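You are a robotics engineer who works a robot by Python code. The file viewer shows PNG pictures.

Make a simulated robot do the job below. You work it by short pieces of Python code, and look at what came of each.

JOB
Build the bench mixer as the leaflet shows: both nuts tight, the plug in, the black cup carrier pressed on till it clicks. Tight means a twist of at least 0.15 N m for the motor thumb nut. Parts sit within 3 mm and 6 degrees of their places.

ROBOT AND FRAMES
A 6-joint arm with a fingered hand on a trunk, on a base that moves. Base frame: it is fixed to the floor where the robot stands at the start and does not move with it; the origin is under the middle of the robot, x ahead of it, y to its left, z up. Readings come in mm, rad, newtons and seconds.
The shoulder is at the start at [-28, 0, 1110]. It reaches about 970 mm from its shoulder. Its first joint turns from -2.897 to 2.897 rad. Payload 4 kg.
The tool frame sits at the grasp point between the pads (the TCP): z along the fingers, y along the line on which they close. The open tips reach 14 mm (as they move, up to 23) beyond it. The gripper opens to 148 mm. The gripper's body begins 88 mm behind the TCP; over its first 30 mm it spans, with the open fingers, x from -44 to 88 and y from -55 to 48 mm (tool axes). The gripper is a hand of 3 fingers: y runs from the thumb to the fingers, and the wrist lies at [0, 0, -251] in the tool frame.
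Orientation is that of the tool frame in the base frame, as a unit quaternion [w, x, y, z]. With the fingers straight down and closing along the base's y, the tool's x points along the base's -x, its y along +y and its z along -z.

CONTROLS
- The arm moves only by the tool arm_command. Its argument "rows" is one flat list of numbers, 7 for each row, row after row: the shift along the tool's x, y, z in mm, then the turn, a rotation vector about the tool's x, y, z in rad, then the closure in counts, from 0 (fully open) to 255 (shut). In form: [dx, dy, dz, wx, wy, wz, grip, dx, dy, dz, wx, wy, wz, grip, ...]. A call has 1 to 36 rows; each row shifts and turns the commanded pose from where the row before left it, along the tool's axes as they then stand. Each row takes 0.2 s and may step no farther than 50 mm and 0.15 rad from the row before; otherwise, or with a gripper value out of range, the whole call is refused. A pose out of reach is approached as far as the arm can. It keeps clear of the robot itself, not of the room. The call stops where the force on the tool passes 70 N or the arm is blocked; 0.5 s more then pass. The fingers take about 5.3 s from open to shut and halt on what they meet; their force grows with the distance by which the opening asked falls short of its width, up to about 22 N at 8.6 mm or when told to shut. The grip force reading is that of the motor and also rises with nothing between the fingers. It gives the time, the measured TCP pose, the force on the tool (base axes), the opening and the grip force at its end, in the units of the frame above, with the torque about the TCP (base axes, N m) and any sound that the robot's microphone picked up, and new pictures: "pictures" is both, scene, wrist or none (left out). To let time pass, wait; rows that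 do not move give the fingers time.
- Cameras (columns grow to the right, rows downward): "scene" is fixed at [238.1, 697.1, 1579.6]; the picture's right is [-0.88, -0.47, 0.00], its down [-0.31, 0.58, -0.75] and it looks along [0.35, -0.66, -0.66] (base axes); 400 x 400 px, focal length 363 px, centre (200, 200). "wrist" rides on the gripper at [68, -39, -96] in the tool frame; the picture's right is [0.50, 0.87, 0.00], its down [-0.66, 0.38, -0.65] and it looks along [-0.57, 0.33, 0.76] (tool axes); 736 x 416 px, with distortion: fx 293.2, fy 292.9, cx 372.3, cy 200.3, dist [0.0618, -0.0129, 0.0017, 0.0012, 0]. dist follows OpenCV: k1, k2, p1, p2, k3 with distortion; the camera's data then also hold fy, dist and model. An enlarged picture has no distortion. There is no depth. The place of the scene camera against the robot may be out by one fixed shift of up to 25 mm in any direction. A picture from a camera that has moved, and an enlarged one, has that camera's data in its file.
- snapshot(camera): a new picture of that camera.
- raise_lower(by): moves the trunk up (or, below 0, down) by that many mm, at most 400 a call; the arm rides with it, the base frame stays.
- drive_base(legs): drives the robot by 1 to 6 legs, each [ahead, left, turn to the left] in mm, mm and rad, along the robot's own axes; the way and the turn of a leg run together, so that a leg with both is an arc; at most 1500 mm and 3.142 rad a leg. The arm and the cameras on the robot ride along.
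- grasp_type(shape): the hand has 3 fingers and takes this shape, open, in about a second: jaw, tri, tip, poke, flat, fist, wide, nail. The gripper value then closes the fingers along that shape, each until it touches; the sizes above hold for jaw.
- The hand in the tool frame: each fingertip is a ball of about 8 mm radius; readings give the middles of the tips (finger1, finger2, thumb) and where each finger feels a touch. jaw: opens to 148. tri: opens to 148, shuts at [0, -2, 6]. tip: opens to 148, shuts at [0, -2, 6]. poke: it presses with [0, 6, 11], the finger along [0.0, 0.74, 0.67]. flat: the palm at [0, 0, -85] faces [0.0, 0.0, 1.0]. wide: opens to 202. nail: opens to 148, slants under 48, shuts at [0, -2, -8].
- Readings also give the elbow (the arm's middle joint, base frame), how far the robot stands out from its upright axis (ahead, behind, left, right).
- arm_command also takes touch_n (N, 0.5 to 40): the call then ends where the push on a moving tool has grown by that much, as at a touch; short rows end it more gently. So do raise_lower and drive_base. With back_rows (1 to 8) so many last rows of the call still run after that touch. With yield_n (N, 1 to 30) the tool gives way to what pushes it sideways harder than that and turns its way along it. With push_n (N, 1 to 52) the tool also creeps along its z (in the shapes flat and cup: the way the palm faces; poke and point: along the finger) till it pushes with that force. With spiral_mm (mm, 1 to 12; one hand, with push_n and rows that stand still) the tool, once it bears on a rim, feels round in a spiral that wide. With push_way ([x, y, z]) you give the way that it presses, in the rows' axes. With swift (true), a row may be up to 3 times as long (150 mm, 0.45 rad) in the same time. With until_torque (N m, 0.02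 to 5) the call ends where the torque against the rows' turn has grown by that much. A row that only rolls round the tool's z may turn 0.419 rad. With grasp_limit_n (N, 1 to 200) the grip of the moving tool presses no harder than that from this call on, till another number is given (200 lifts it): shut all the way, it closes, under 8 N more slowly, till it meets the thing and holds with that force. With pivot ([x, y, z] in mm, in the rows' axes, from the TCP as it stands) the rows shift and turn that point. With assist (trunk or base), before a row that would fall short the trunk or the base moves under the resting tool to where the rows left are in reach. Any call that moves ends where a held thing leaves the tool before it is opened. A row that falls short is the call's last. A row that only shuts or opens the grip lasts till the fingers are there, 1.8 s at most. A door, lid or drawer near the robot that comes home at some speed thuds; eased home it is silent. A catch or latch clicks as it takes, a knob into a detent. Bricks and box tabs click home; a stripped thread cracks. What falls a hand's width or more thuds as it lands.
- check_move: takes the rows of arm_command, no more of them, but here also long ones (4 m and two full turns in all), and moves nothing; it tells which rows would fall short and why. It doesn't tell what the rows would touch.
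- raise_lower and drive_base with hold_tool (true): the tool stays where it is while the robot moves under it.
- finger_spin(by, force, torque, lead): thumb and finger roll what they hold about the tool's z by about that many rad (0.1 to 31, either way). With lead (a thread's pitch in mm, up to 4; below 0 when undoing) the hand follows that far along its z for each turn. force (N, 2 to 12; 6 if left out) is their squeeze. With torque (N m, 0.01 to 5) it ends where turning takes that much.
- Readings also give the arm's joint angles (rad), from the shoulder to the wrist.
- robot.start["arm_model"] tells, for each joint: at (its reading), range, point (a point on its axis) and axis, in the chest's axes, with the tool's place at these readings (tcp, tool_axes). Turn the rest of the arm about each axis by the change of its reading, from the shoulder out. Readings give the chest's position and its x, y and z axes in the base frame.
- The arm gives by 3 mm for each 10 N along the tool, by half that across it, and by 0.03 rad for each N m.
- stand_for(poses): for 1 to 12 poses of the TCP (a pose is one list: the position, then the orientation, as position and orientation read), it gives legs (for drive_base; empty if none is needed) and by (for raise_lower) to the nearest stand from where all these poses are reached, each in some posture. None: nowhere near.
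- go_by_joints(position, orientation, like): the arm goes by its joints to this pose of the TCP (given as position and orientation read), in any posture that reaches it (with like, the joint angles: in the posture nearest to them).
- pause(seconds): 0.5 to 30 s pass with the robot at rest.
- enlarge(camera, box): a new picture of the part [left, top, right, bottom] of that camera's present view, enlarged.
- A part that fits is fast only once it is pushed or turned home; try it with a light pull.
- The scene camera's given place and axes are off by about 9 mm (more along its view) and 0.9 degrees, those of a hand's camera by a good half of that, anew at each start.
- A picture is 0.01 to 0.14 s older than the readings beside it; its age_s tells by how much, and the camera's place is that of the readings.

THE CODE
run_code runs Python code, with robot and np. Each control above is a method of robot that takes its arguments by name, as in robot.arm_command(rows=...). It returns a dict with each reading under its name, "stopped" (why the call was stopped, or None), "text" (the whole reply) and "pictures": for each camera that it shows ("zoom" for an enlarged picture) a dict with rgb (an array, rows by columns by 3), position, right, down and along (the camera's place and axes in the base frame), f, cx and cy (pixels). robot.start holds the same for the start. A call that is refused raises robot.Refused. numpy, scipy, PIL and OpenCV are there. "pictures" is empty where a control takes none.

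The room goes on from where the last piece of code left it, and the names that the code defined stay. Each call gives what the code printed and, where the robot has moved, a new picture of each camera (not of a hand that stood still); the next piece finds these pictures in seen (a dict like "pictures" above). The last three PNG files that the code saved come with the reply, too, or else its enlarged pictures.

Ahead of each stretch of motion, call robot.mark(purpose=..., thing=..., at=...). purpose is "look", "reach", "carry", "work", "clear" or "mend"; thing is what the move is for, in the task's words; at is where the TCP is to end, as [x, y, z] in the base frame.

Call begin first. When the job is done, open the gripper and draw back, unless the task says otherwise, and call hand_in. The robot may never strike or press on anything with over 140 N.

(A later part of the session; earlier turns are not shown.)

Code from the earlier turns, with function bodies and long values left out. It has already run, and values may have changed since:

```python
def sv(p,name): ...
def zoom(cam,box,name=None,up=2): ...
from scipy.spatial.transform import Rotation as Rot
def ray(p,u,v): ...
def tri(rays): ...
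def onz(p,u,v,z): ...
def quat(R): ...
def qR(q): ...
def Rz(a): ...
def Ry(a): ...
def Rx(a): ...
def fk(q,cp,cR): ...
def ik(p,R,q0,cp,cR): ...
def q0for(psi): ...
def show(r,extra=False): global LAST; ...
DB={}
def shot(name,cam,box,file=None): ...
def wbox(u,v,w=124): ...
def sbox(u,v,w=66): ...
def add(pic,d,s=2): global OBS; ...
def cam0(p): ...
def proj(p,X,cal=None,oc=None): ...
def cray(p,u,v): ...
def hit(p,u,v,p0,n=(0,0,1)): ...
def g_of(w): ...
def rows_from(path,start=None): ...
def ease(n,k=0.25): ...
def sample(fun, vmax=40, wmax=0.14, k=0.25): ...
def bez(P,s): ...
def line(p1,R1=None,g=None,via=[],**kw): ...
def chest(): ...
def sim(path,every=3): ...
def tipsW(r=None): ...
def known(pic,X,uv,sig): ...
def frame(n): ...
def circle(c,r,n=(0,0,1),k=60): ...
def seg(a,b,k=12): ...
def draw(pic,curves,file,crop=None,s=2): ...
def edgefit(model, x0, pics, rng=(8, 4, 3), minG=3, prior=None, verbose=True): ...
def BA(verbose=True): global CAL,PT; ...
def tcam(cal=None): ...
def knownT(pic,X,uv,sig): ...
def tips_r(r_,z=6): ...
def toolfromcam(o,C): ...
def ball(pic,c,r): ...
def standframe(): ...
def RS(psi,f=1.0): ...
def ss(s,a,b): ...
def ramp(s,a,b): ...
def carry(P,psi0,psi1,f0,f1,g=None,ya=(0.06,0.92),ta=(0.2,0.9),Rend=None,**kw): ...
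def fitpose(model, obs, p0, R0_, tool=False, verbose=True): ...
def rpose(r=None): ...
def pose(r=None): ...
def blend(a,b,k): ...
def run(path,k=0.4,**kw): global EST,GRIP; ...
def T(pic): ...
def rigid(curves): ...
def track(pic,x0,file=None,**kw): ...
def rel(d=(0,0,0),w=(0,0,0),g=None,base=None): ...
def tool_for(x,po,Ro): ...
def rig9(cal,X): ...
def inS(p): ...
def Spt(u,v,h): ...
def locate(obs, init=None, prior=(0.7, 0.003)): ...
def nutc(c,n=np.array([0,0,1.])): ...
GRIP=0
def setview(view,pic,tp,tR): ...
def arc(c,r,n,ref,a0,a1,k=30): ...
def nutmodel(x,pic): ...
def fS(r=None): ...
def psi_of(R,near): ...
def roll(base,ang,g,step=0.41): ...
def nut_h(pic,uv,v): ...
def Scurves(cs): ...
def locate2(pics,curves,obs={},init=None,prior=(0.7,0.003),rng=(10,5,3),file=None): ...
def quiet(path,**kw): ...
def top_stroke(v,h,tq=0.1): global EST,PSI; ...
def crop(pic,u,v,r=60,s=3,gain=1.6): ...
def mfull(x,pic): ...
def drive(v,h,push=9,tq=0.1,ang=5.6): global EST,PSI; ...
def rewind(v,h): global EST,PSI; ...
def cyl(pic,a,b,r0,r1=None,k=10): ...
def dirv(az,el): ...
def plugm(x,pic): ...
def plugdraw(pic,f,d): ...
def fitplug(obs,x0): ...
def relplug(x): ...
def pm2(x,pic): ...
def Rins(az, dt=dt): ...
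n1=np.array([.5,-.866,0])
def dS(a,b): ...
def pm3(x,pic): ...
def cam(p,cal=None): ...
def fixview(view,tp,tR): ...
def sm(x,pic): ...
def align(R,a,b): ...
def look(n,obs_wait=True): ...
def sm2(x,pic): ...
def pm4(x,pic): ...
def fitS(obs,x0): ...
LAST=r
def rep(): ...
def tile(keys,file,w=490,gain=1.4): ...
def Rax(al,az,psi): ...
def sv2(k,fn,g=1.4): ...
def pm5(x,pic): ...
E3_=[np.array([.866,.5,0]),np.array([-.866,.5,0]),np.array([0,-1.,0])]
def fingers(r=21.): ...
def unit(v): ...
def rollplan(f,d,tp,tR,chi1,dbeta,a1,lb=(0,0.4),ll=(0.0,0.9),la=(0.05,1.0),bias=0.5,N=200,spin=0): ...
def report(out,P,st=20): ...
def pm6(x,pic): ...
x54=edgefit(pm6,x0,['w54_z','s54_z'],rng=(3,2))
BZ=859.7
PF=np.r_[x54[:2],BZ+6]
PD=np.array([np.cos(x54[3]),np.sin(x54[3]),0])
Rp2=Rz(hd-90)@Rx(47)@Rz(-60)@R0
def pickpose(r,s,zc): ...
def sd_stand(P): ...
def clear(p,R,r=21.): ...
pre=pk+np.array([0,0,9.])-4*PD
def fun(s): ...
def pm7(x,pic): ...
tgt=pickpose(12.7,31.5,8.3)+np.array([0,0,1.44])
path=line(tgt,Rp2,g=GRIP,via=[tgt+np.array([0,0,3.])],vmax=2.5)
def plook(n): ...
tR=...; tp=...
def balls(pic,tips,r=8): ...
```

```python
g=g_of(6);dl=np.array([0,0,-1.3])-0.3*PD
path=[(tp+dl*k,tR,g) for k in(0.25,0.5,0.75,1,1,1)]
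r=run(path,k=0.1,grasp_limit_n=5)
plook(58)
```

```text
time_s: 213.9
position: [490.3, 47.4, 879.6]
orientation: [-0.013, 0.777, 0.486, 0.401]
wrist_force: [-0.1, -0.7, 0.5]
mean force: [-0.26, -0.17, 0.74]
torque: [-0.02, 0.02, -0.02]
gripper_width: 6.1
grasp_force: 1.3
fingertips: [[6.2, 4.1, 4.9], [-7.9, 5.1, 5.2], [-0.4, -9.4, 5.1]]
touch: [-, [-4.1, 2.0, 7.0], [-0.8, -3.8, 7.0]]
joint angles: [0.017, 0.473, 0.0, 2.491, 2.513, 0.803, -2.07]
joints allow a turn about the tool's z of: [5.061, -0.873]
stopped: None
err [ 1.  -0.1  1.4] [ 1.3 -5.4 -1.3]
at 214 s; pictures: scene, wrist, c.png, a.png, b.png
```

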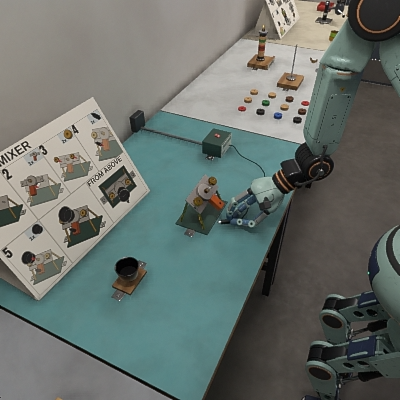

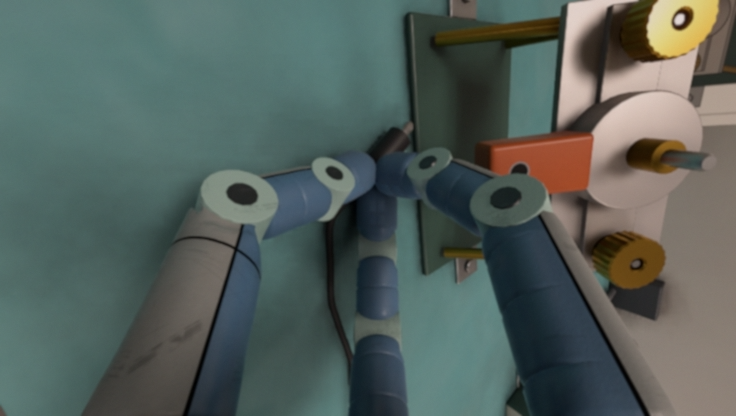

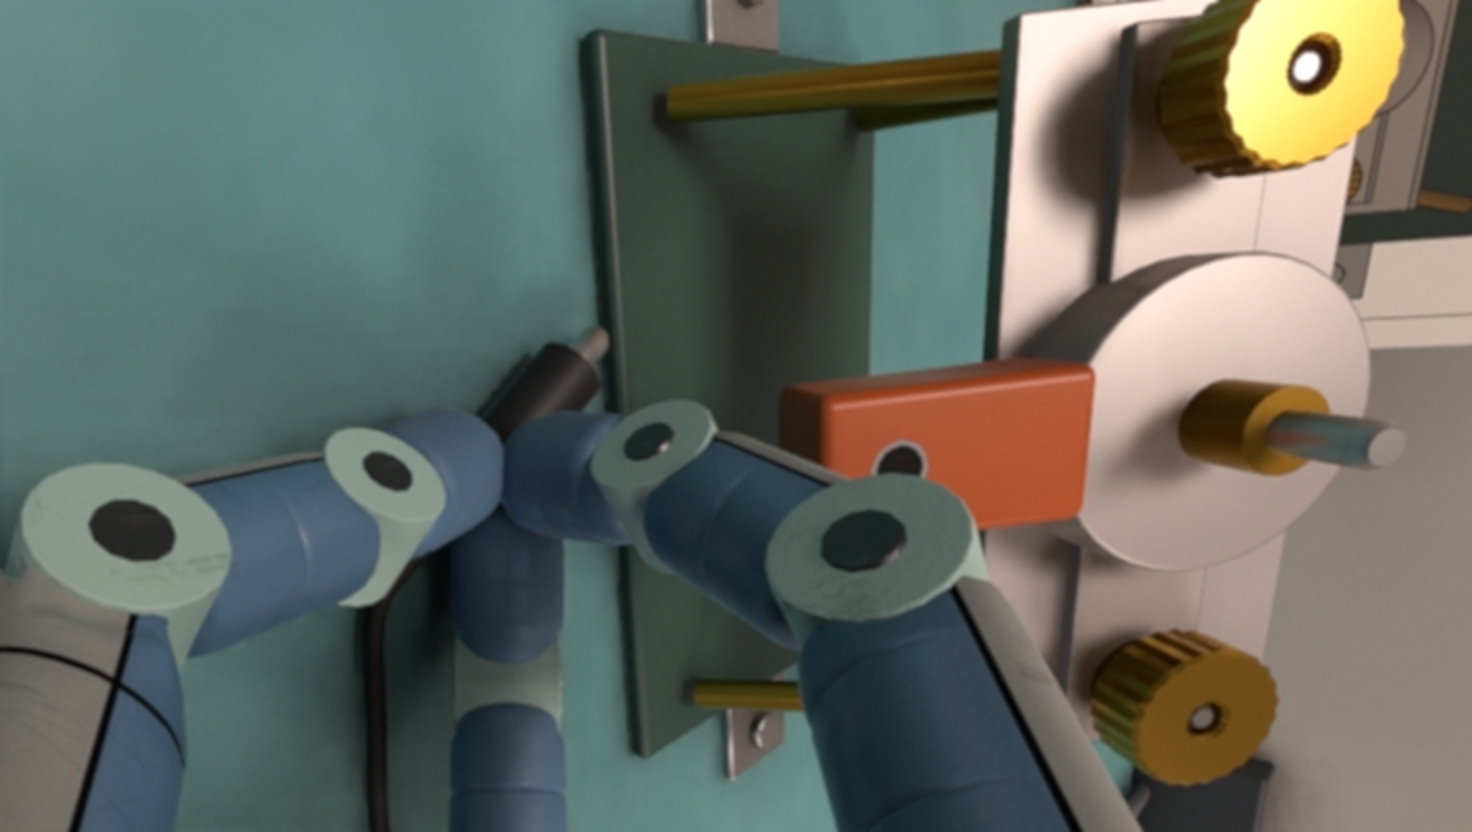

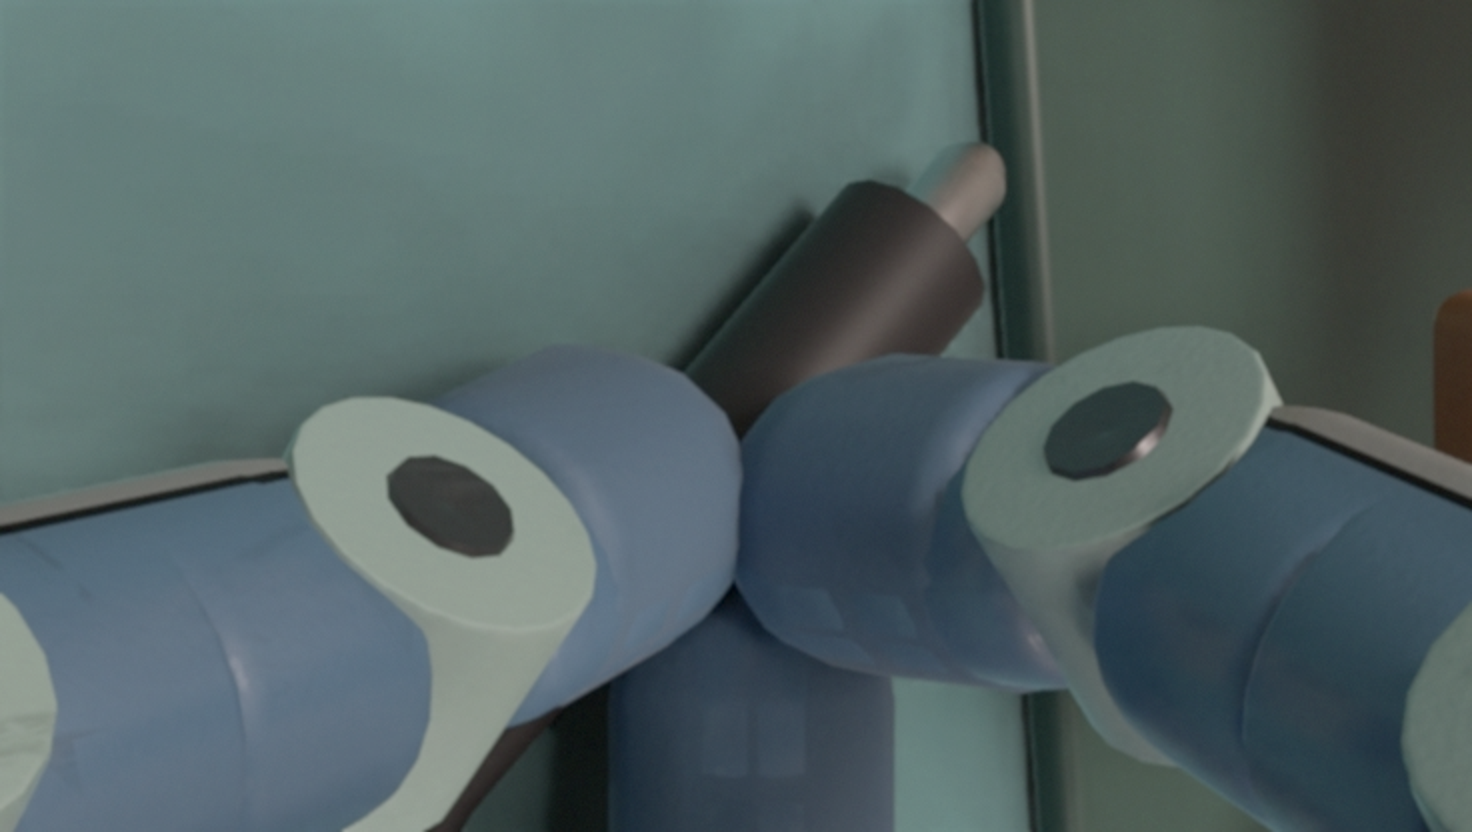

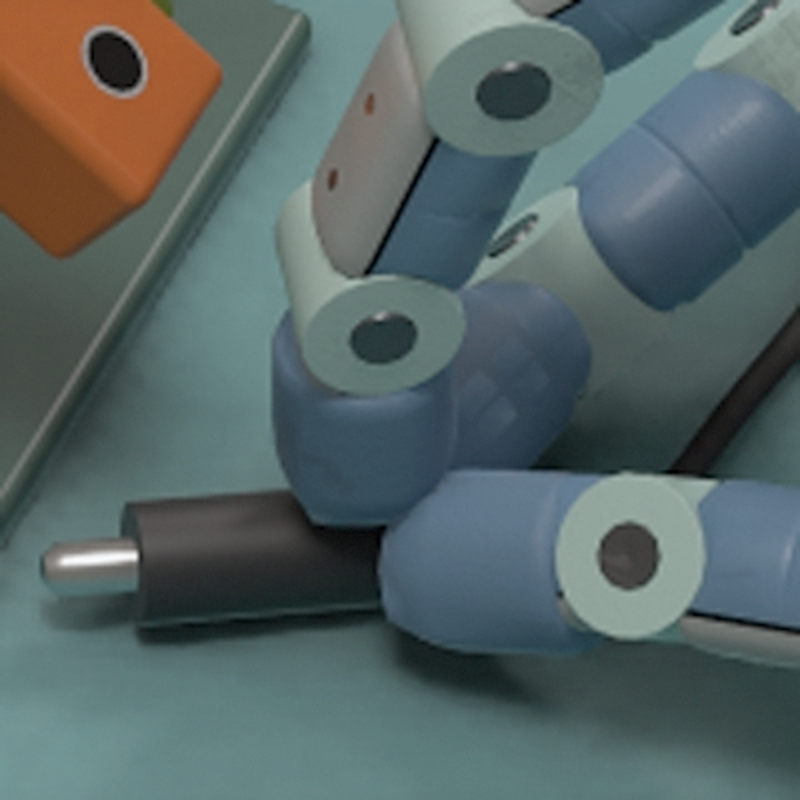

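```python
tp,tR=locate({'w58_all':{'shaftS':(1386,446),'studLtip':(1306,66),'studRtip':(1202,718),'boltR':(763,731),'sockS':(900,466)}},prior=(2,0.002));EST=(tp,tR);fixview('w58',tp,tR)
def pm8(x,pic):
    f=np.r_[x[:2],BZ+6];d=dirv(x[2],0);ref=cam(DB[pic])[0]-f
    cs=cyl(pic,f-2*d,f-13*d,5.95,k=14) if DB[pic]['cam']=='scene' else [c for c in cyl(pic,f-1*d,f-5*d,5.95,k=8) if proj(pic,c[0])[0]>proj(pic,f-d)[0]]+cyl(pic,f+4*d,f+7*d,2.6,k=6)
    return cs+[arc(f,5.95,d,ref,-80,80,20)]
xa=edgefit(pm8,np.r_[PF[:2],x54[3]],['w57_z','s57_z'],rng=(5,3,2))
xb=edgefit(pm8,np.r_[(PF+1.8*PD)[:2],x54[3]],['w58_z','s58_z'],rng=(5,3,2))
for k in('w57_z','s57_z'): edgefit(pm8,xa,[k],rng=(4,2),prior=lambda x:(x[2]-x54[3])*300)
for k in('w58_z','s58_z'): edgefit(pm8,xb,[k],rng=(4,2),prior=lambda x:(x[2]-x54[3])*300)
print(tp)
f=np.r_[xb[:2],BZ+6];d=dirv(xb[2],0)
draw('w58_z',plugdraw('w58_z',f,d),'a.png');draw('s58_z',plugdraw('s58_z',f,d),'b.png')
```

```text
loc [ 0.97 -0.08  0.27] [ 0.1 -0.2  0.2] [ 0.1 -0.2  0.2  0.  -0.9  0.2  1.2 -0.1 -0.2  0.8  0.5 -0.   0.1  0.  -0.1  0.1]
fit [515.761  65.822   0.637] n 71 med 0.56 inl 0.73
fit [518.078  66.492   0.605] n 80 med 0.5 inl 0.74
fit [514.995  65.966   0.627] n 30 med 0.14 inl 0.97
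fit [516.158  66.111   0.634] n 47 med 0.3 inl 0.72
fit [518.05   66.563   0.621] n 41 med 0.67 inl 0.66
fit [517.582  66.066   0.593] n 40 med 0.27 inl 0.92
[490.347  47.399 878.622]
at 214 s; pictures: a.png, b.png
```

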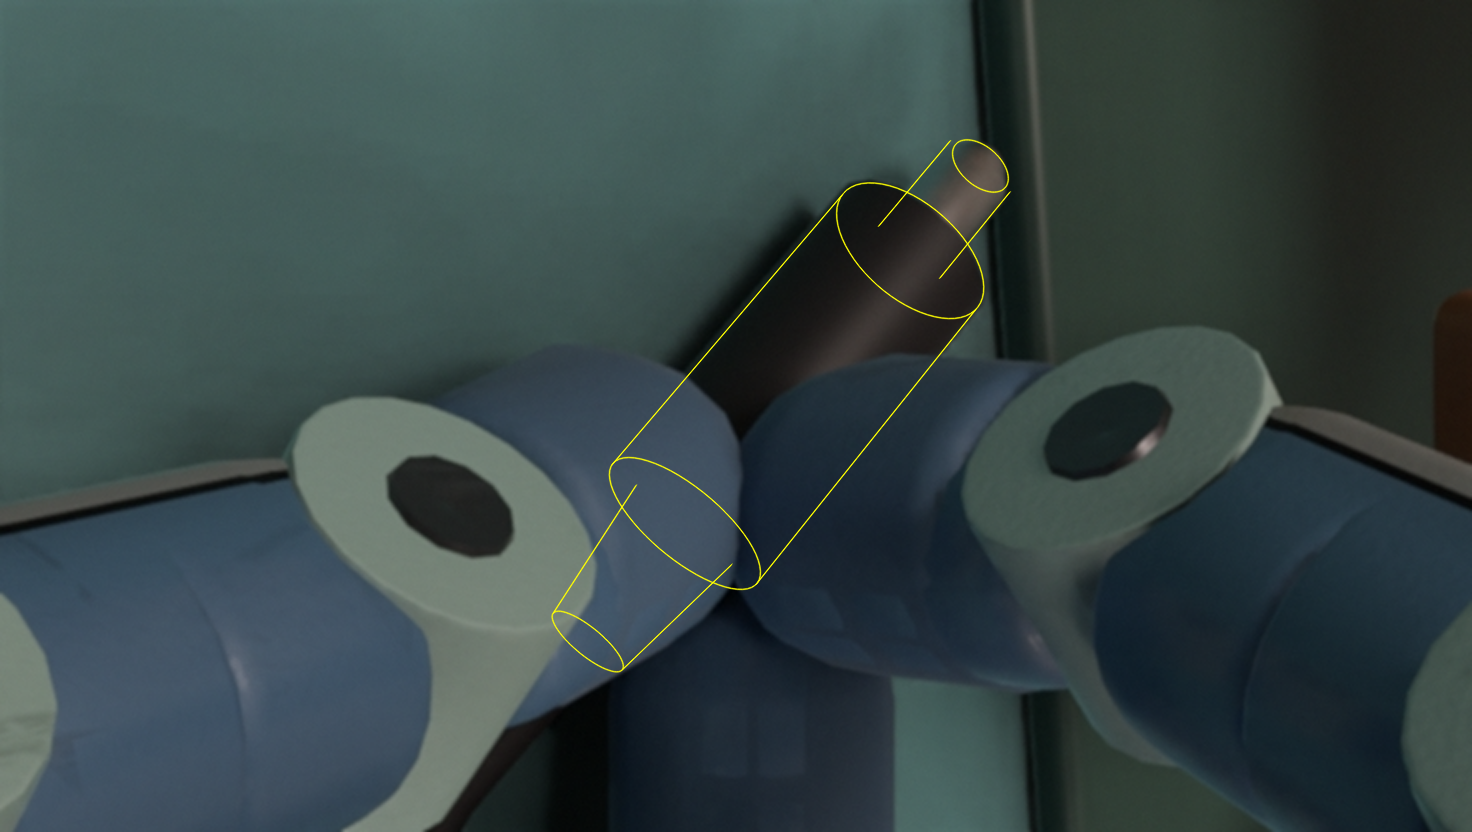

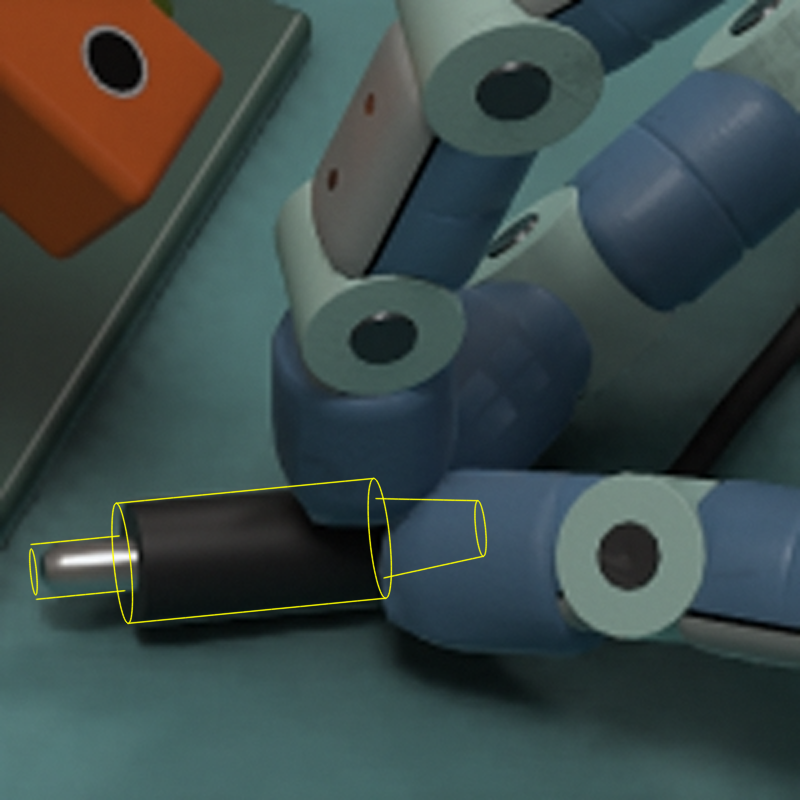

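```python
PF=np.array([517.6,66.4,BZ+6])
tgt=pickpose(15.3,26.8,9.6)+np.array([0,0,0.365*2.7])
print(tgt,tp)
robot.mark(purpose='mend',thing='plug',at=[float(v) for v in tgt])
g=g_of(20);up=np.array([0,0,1.])
path=[(tp+1.0*up,tR,g),(tp+2.0*up,tR,g),(tp+2.8*up+0.3*PD,Rp2,g),(tp+3.0*up+1.5*PD,Rp2,g),(tgt+1.4*up-2.5*PD,Rp2,g),(tgt+0.9*up-0.5*PD,Rp2,g),(tgt,Rp2,g)]
r=run(path,k=0.1)
plook(59)
```

```text
[496.06   51.89  879.972] [490.347  47.399 878.622]
time_s: 215.7
position: [496.5, 51.1, 880.0]
orientation: [-0.011, 0.779, 0.482, 0.402]
wrist_force: [-1.8, -0.4, 0.7]
torque: [0.04, -0.04, 0.01]
gripper_width: 19.8
grasp_force: 0.1
fingertips: [[15.3, 8.4, 6.3], [-14.4, 9.4, 6.0], [-0.1, -17.3, 5.4]]
touch: [[32.3, 24.6, -4.6], -, [-5.0, -19.0, 14.9]]
joint angles: [-0.002, 0.473, 0.0, 2.478, 2.534, 0.789, -2.063]
joints allow a turn about the tool's z of: [5.061, -0.873]
stopped: None
err [ 0.4 -0.8  0. ] [ 2.  -7.1 -9.2]
at 216 s; pictures: scene, wrist, c.png, a.png, b.png
```

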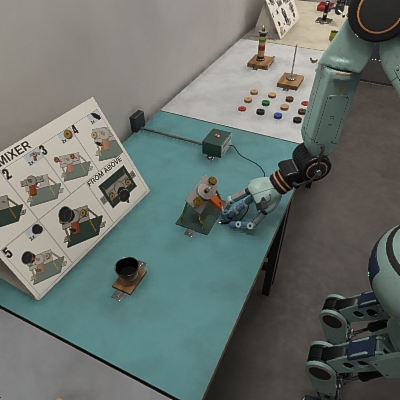

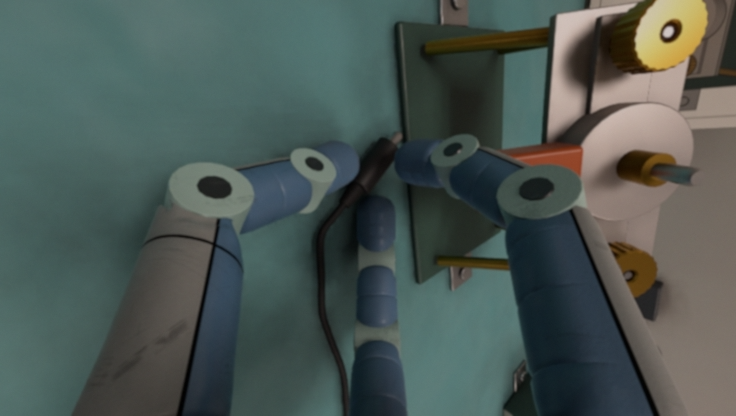

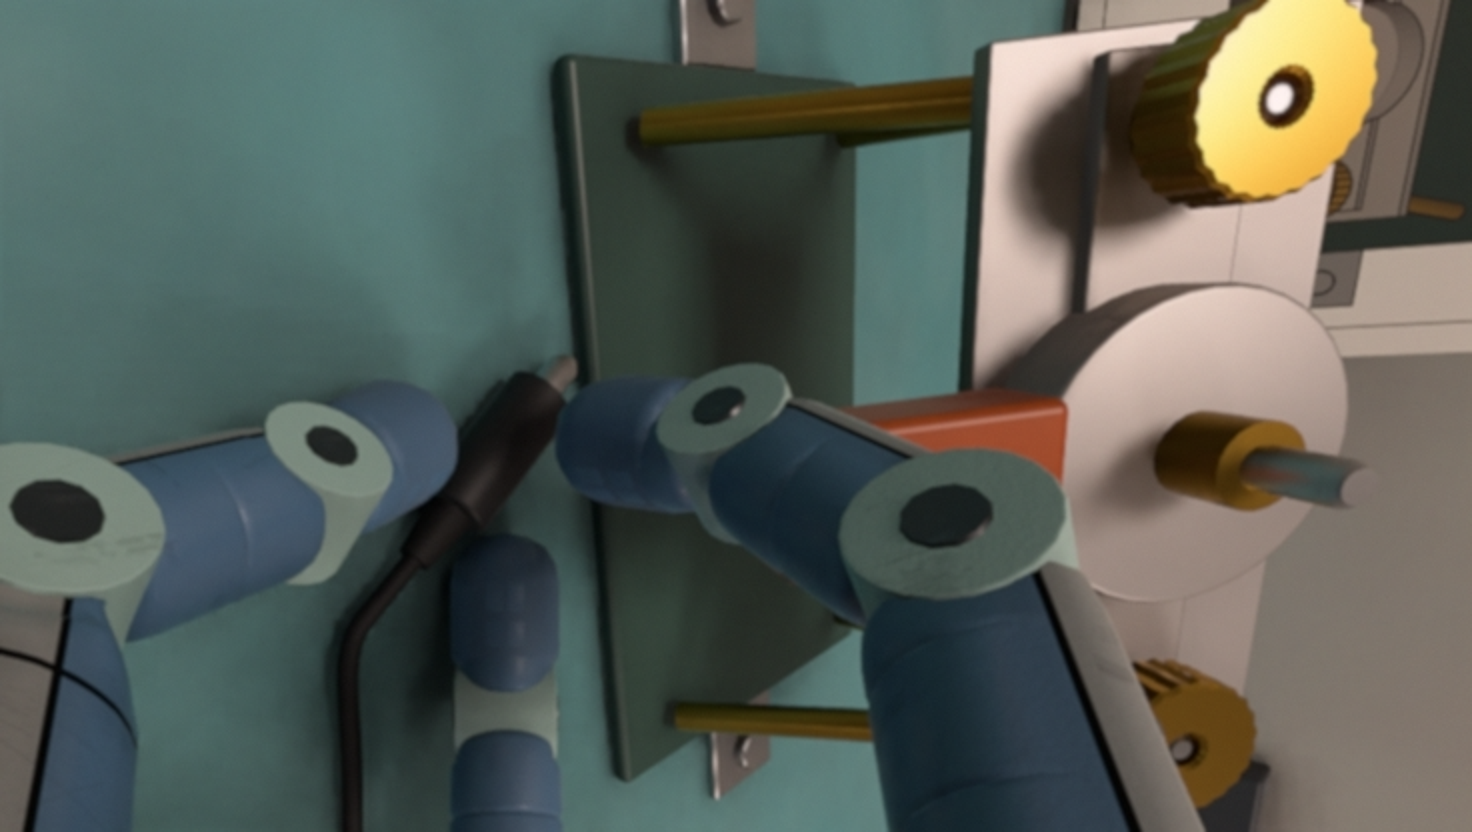

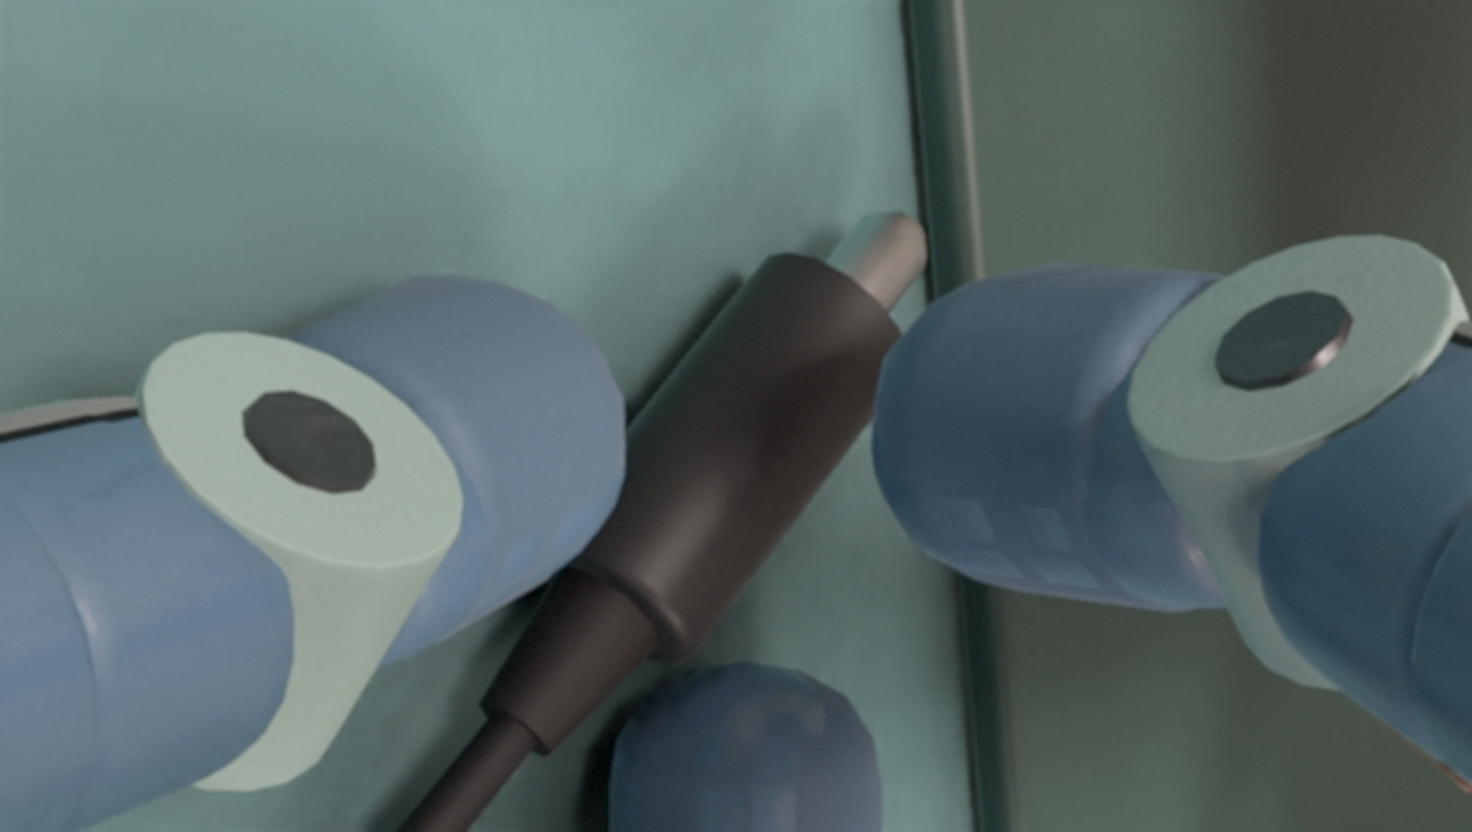

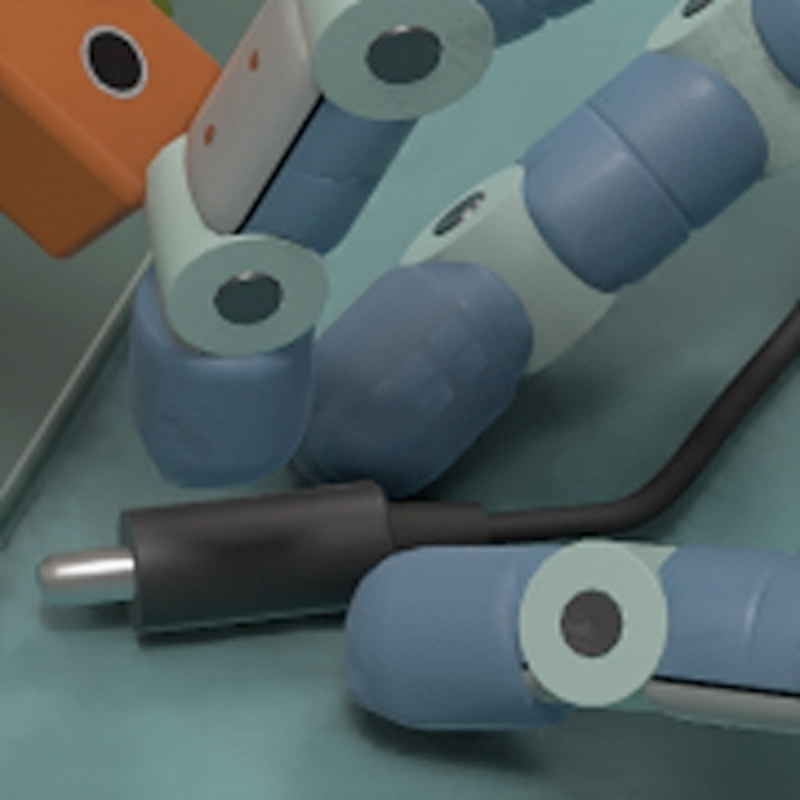

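```python
tp,tR=locate({'w59_all':{'shaftS':(1361,487),'studLtip':(1279,98),'studRtip':(1183,749),'boltR':(746,750)}},prior=(2,0.003));EST=(tp,tR);fixview('w59',tp,tR)
for pic,w_,s_ in[('w59_z',(309,441),(591,624)),('w59_z',(1284,340),(247,298)),('w59_all',(946,515),(403,55))]:
    x,e=tri([cray(pic,w_[0]/2,w_[1]/2),cray('s59_z',s_[0]/2,s_[1]/2)]);q=tR.T@(x-tp);print(q.round(1),e,q@n1)
def pm9(x,pic):
    f=np.r_[x[:2],BZ+6];d=dirv(x[2],0);ref=cam(DB[pic])[0]-f
    if DB[pic]['cam']=='scene': return [c for c in cyl(pic,f-1*d,f-15*d,5.95,k=14) if proj(pic,c[0])[1]<proj(pic,f-d)[1]]+[arc(f,5.95,d,ref,-80,80,20)]+cyl(pic,f-33*d,f-35.5*d,3.0,2.7,k=5)
    return [c for c in cyl(pic,f-10*d,f-23*d,5.95,k=14) if proj(pic,c[0])[0]>proj(pic,f-10*d)[0]]+cyl(pic,f+4*d,f+7*d,2.6,k=6)+[arc(f,5.95,d,ref,-80,60,20)]+cyl(pic,f-31*d,f-35.5*d,3.3,2.7)
xw=edgefit(pm9,np.r_[PF[:2],0.62],['w59_z'],rng=(8,4,2));xs_=edgefit(pm9,np.r_[PF[:2],0.62],['s59_z'],rng=(5,3,2))
print('rot err',np.degrees(Rot.from_matrix(tR@Rp2.T).as_rotvec()),tp,tgt)
for x in(xw,xs_):
    f=np.r_[x[:2],BZ+6];d=dirv(x[2],0)
    for t in [e*17.8+[0,0,6] for e in E3_]+[LAST['touch'][2]]:
        q=tp+tR@np.array(t);print(round((f-q)@d,1),round(np.cross(d,q-f)[2],1),round(q[2]-BZ,1),end=' | ')
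    print()
print('box touch',inS(tp+tR@np.array(LAST['touch'][0])))
f=np.r_[xw[:2],BZ+6];d=dirv(xw[2],0)
draw('w59_z',plugdraw('w59_z',f,d)+balls('w59_z',LAST['fingertips']),'a.png');draw('s59_z',plugdraw('s59_z',f,d)+balls('s59_z',LAST['fingertips']),'b.png')
```

```text
loc [ 0.04 -0.32 -0.46] [-0.1 -0.5 -0.9] [-0.1 -0.5  0.7  0.2 -1.8  1.2  1.6  0.5  0.  -0.2 -0.2 -0.  -0.2 -0.3]
[  8.4 -29.2 -12.5] [0.3, 0.3] 29.536073683972983
[34.3  9.5 -8.5] [0.2, 0.2] 8.924301261168166
[ 46.7  15.5 -39.8] [0.1, 0.1] 9.930100922426327
fit [517.196  66.865   0.642] n 63 med 0.32 inl 0.78
fit [517.737  67.261   0.609] n 38 med 0.39 inl 0.68
rot err [ 0.005 -0.07  -0.105] [496.148  51.488 879.519] [496.06   51.89  879.972]
9.6 -0.6 28.8 | 28.5 -15.0 9.2 | 27.0 15.8 9.2 | 23.9 14.1 -0.5 | 
10.2 -0.9 28.8 | 28.7 -16.0 9.2 | 28.1 14.9 9.2 | 25.0 13.3 -0.5 | 
box touch [60.56   9.685 15.999]
at 216 s; pictures: a.png, b.png
```

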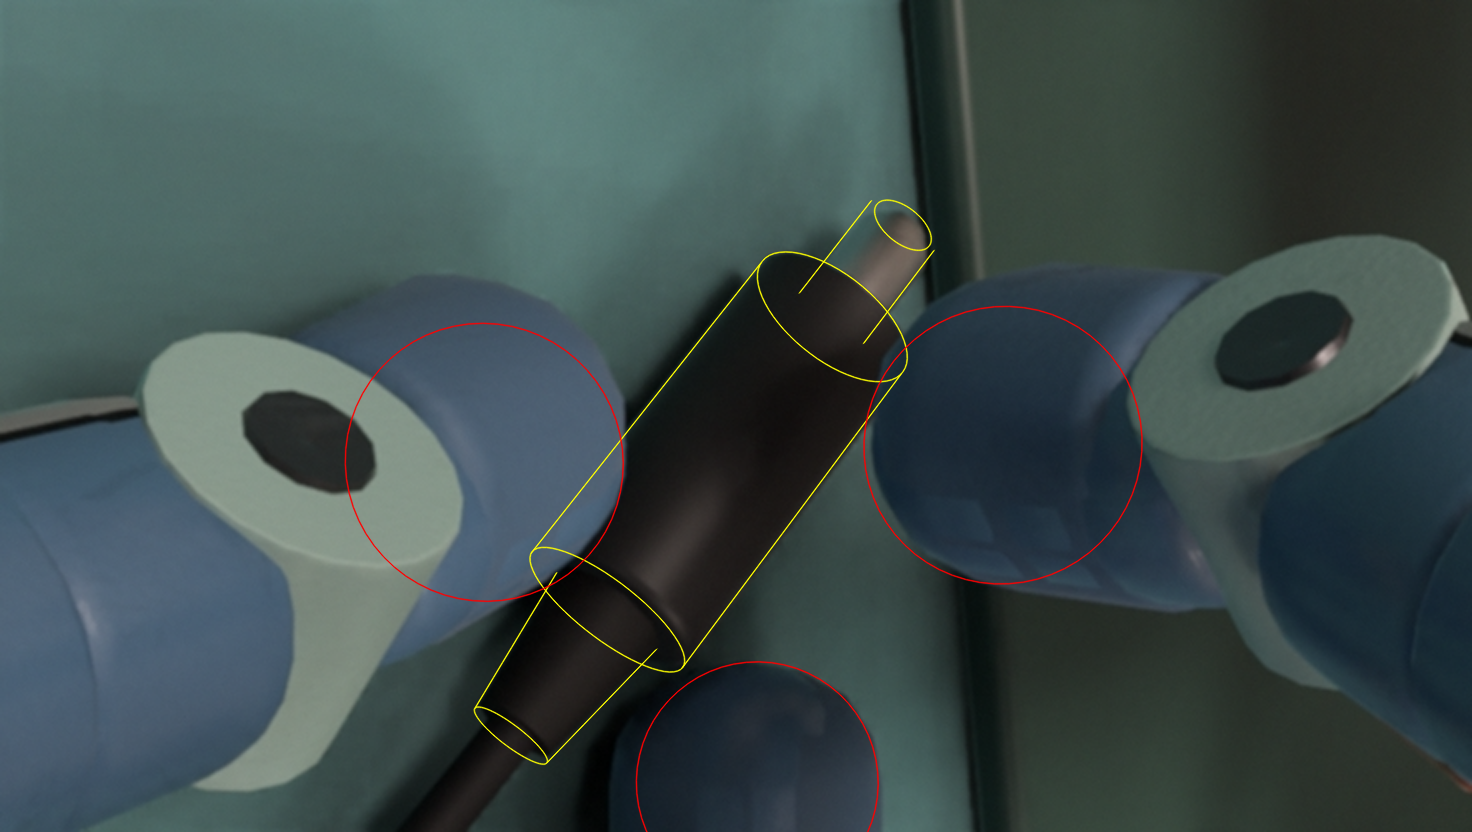

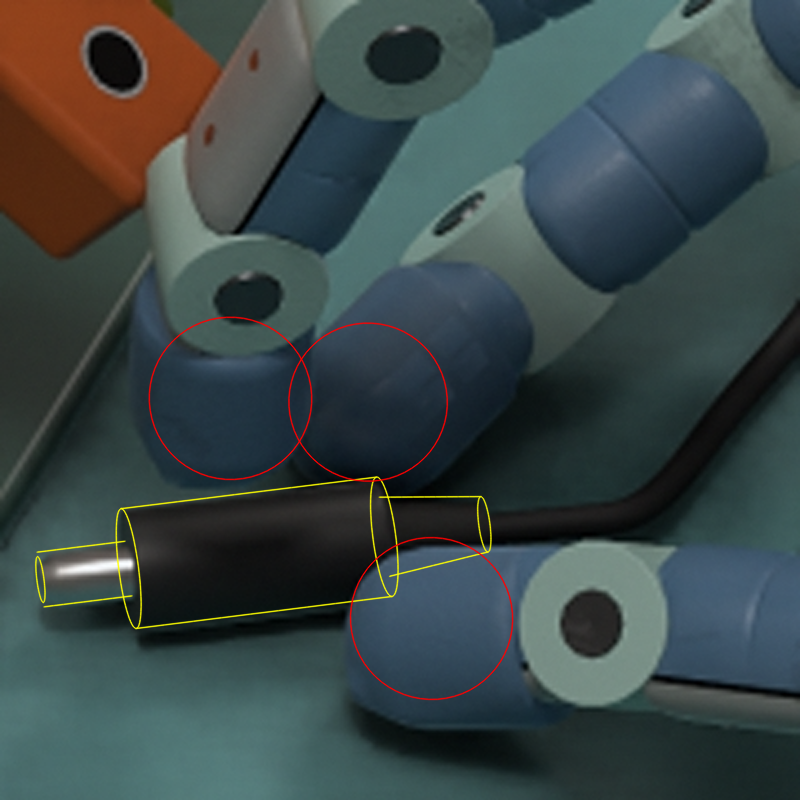

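```python
g=g_of(10);dl=np.array([0,0,-0.9])
path=[(tp+dl*k,tR,g) for k in(0.35,0.7,1,1,1)]
r=run(path,k=0.1,grasp_limit_n=5)
plook(60)
```

```text
time_s: 217.0
position: [496.9, 50.7, 879.4]
orientation: [-0.011, 0.779, 0.482, 0.402]
wrist_force: [0.1, 0.3, 0.0]
mean force: [0.04, -0.04, -0.19]
torque: [0.0, 0.03, -0.01]
gripper_width: 13.2
grasp_force: 5.0
fingertips: [[5.0, 2.9, 2.5], [-9.8, 7.0, 5.3], [0.3, -13.6, 4.9]]
touch: [-, [-7.7, 2.2, 8.1], [-3.9, -9.4, 7.2]]
joint angles: [-0.002, 0.476, 0.0, 2.477, 2.536, 0.791, -2.065]
joints allow a turn about the tool's z of: [5.061, -0.873]
stopped: None
err [ 0.8 -0.8  0.8] [ 1.9 -5.9 -7.4]
at 217 s; pictures: scene, wrist, c.png, a.png, b.png
```

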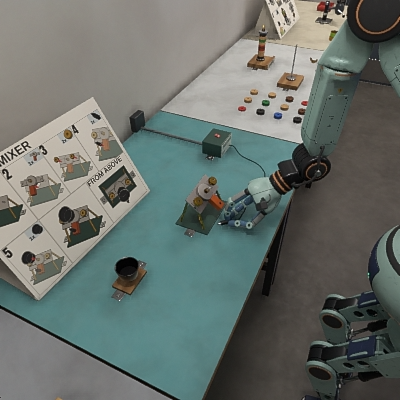

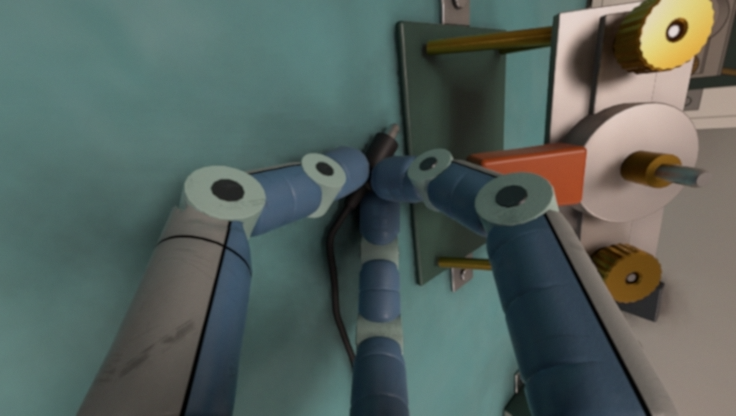

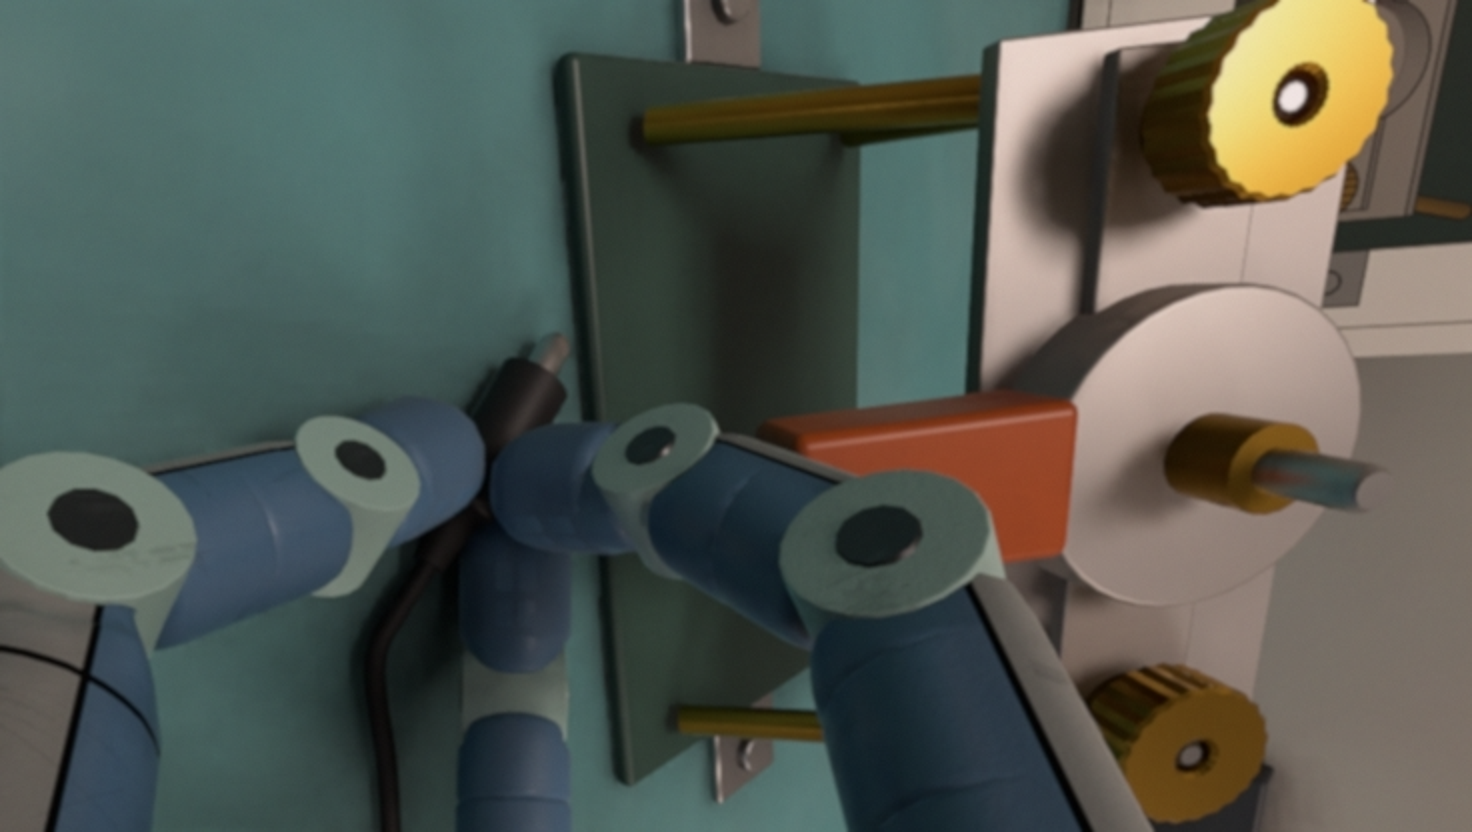

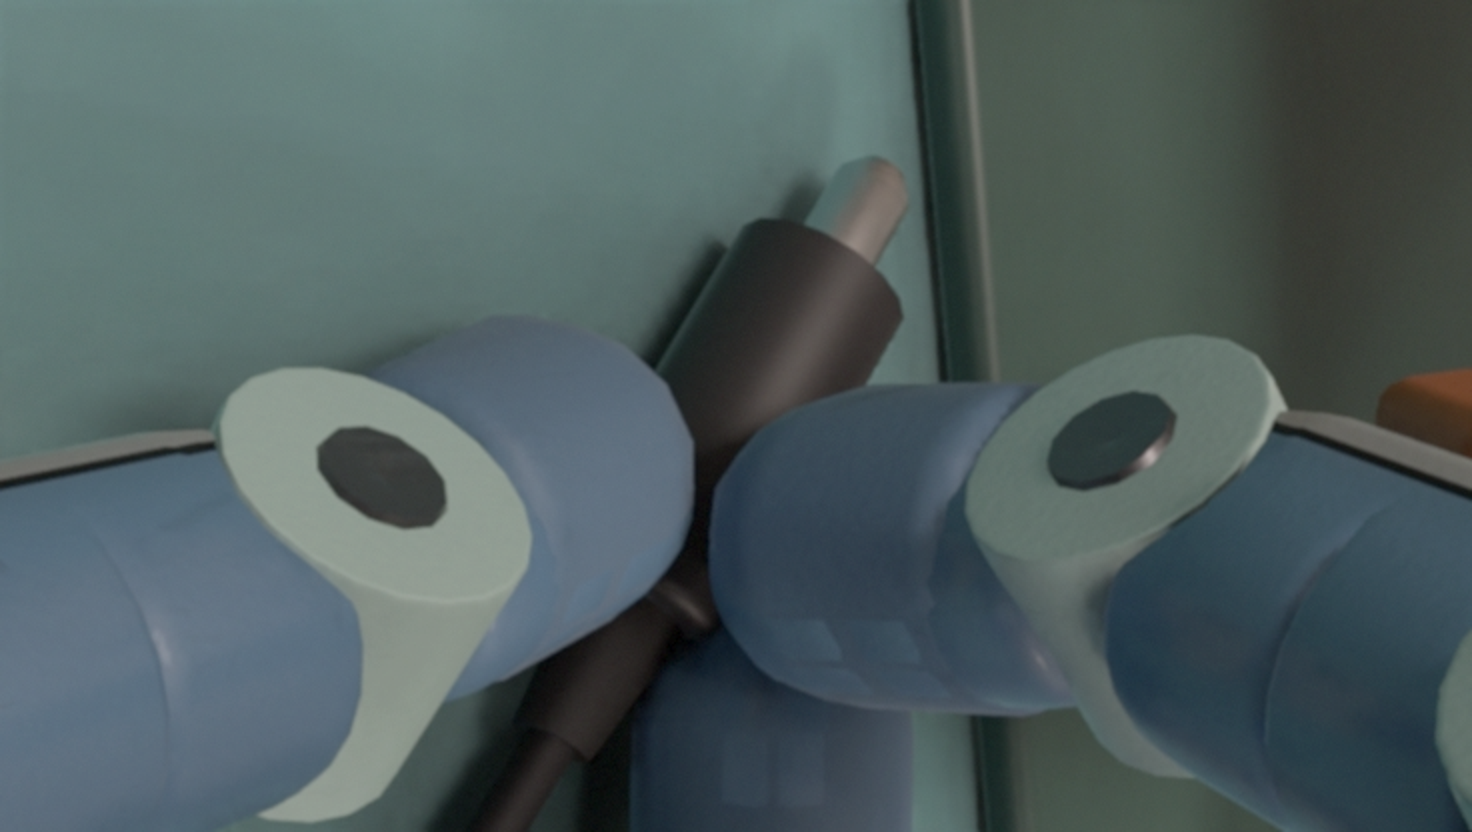

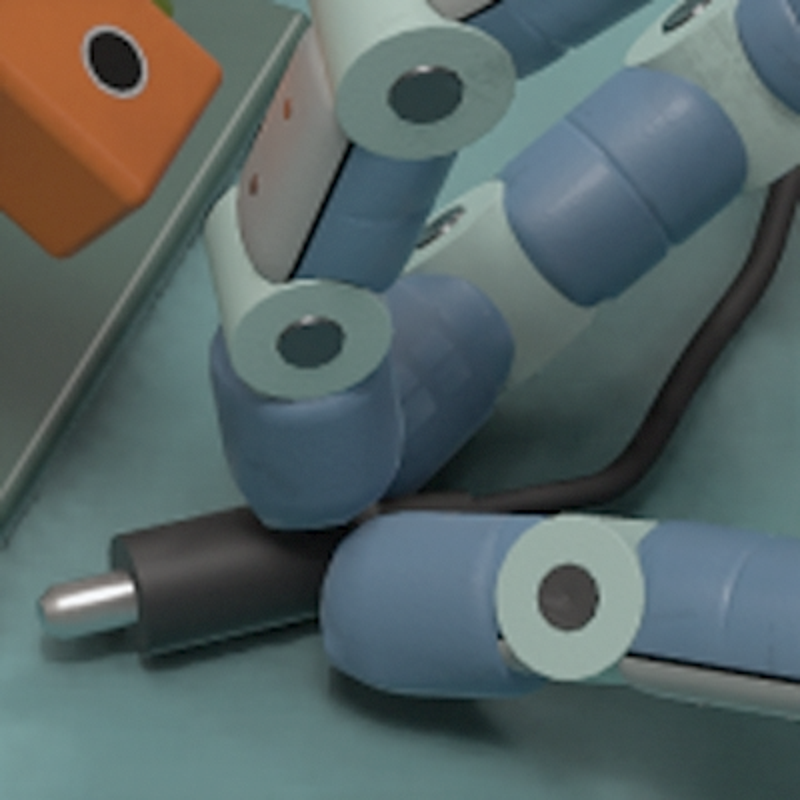

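```python
tp,tR=locate({'w60_all':{'shaftS':(1376,492),'studLtip':(1293,96),'studRtip':(1191,754),'boltR':(749,753)}},prior=(2,0.003));EST=(tp,tR);fixview('w60',tp,tR)
def pm10(x,pic):
    f=x[:3];d=dirv(x[3],x[4]);ref=cam(DB[pic])[0]-f
    if DB[pic]['cam']=='scene': return [c for c in cyl(pic,f-1*d,f-11*d,5.95,k=14) if proj(pic,c[0])[1]<proj(pic,f-d)[1]]+[arc(f,5.95,d,ref,-80,80,20)]+cyl(pic,f+2*d,f+7*d,2.7,k=8)
    return cyl(pic,f-1*d,f-5*d,5.95,k=8)+[c for c in cyl(pic,f-6*d,f-12*d,5.95,k=8) if proj(pic,c[0])[0]<proj(pic,f-6*d)[0]]+cyl(pic,f+4*d,f+7*d,2.7,k=6)+[arc(f,5.95,d,ref,-80,80,20)]+cyl(pic,f-32.5*d,f-35.5*d,3.1,2.7,k=8)
x0=fitplug({'w60_z':{'S':(552,748),'F':(822,283),'tip':(880,178)},'s60_z':{'F':(127,594),'S':(470,520),'tip':(42,616)}},np.r_[PF,0.75,0]);print(x0)
x60=edgefit(pm10,x0,['w60_z','s60_z'],rng=(6,3,2));relplug(x60)
f=x60[:3];d=dirv(*x60[3:])
draw('w60_z',plugdraw('w60_z',f,d)+balls('w60_z',LAST['fingertips']),'a.png');draw('s60_z',plugdraw('s60_z',f,d)+balls('s60_z',LAST['fingertips']),'b.png')
shot('w60_z2','wrist',wbox(375,160,210));sv2('w60_z2','c.png')
```

```text
loc [ 0.78  0.36 -0.55] [-1.  -0.3 -1. ] [-0.1 -0.9  0.5  0.4 -1.4  1.6  1.4  0.7  0.4  0.2 -0.3 -0.3 -0.1 -0.3]
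[-3.  -0.2 -1.3 -1.2 -0.3  0.1 -1.7 -0.5 -1.4 -4.5 -0.6 -1.7]
[516.35   69.85  865.353   0.767  -0.023]
fit [516.36   70.    865.066   0.755  -0.053] n 110 med 0.54 inl 0.84
-21.7 3.7 14.0
-28.2 11.5 2.2
-25.7 -11.0 5.7
-25.6 6.3 1.0
-25.9 -5.9 2.0
in tool [ 9.384  0.313 28.111] [0.63  0.173 0.757]
at 217 s; pictures: a.png, b.png, c.png
```

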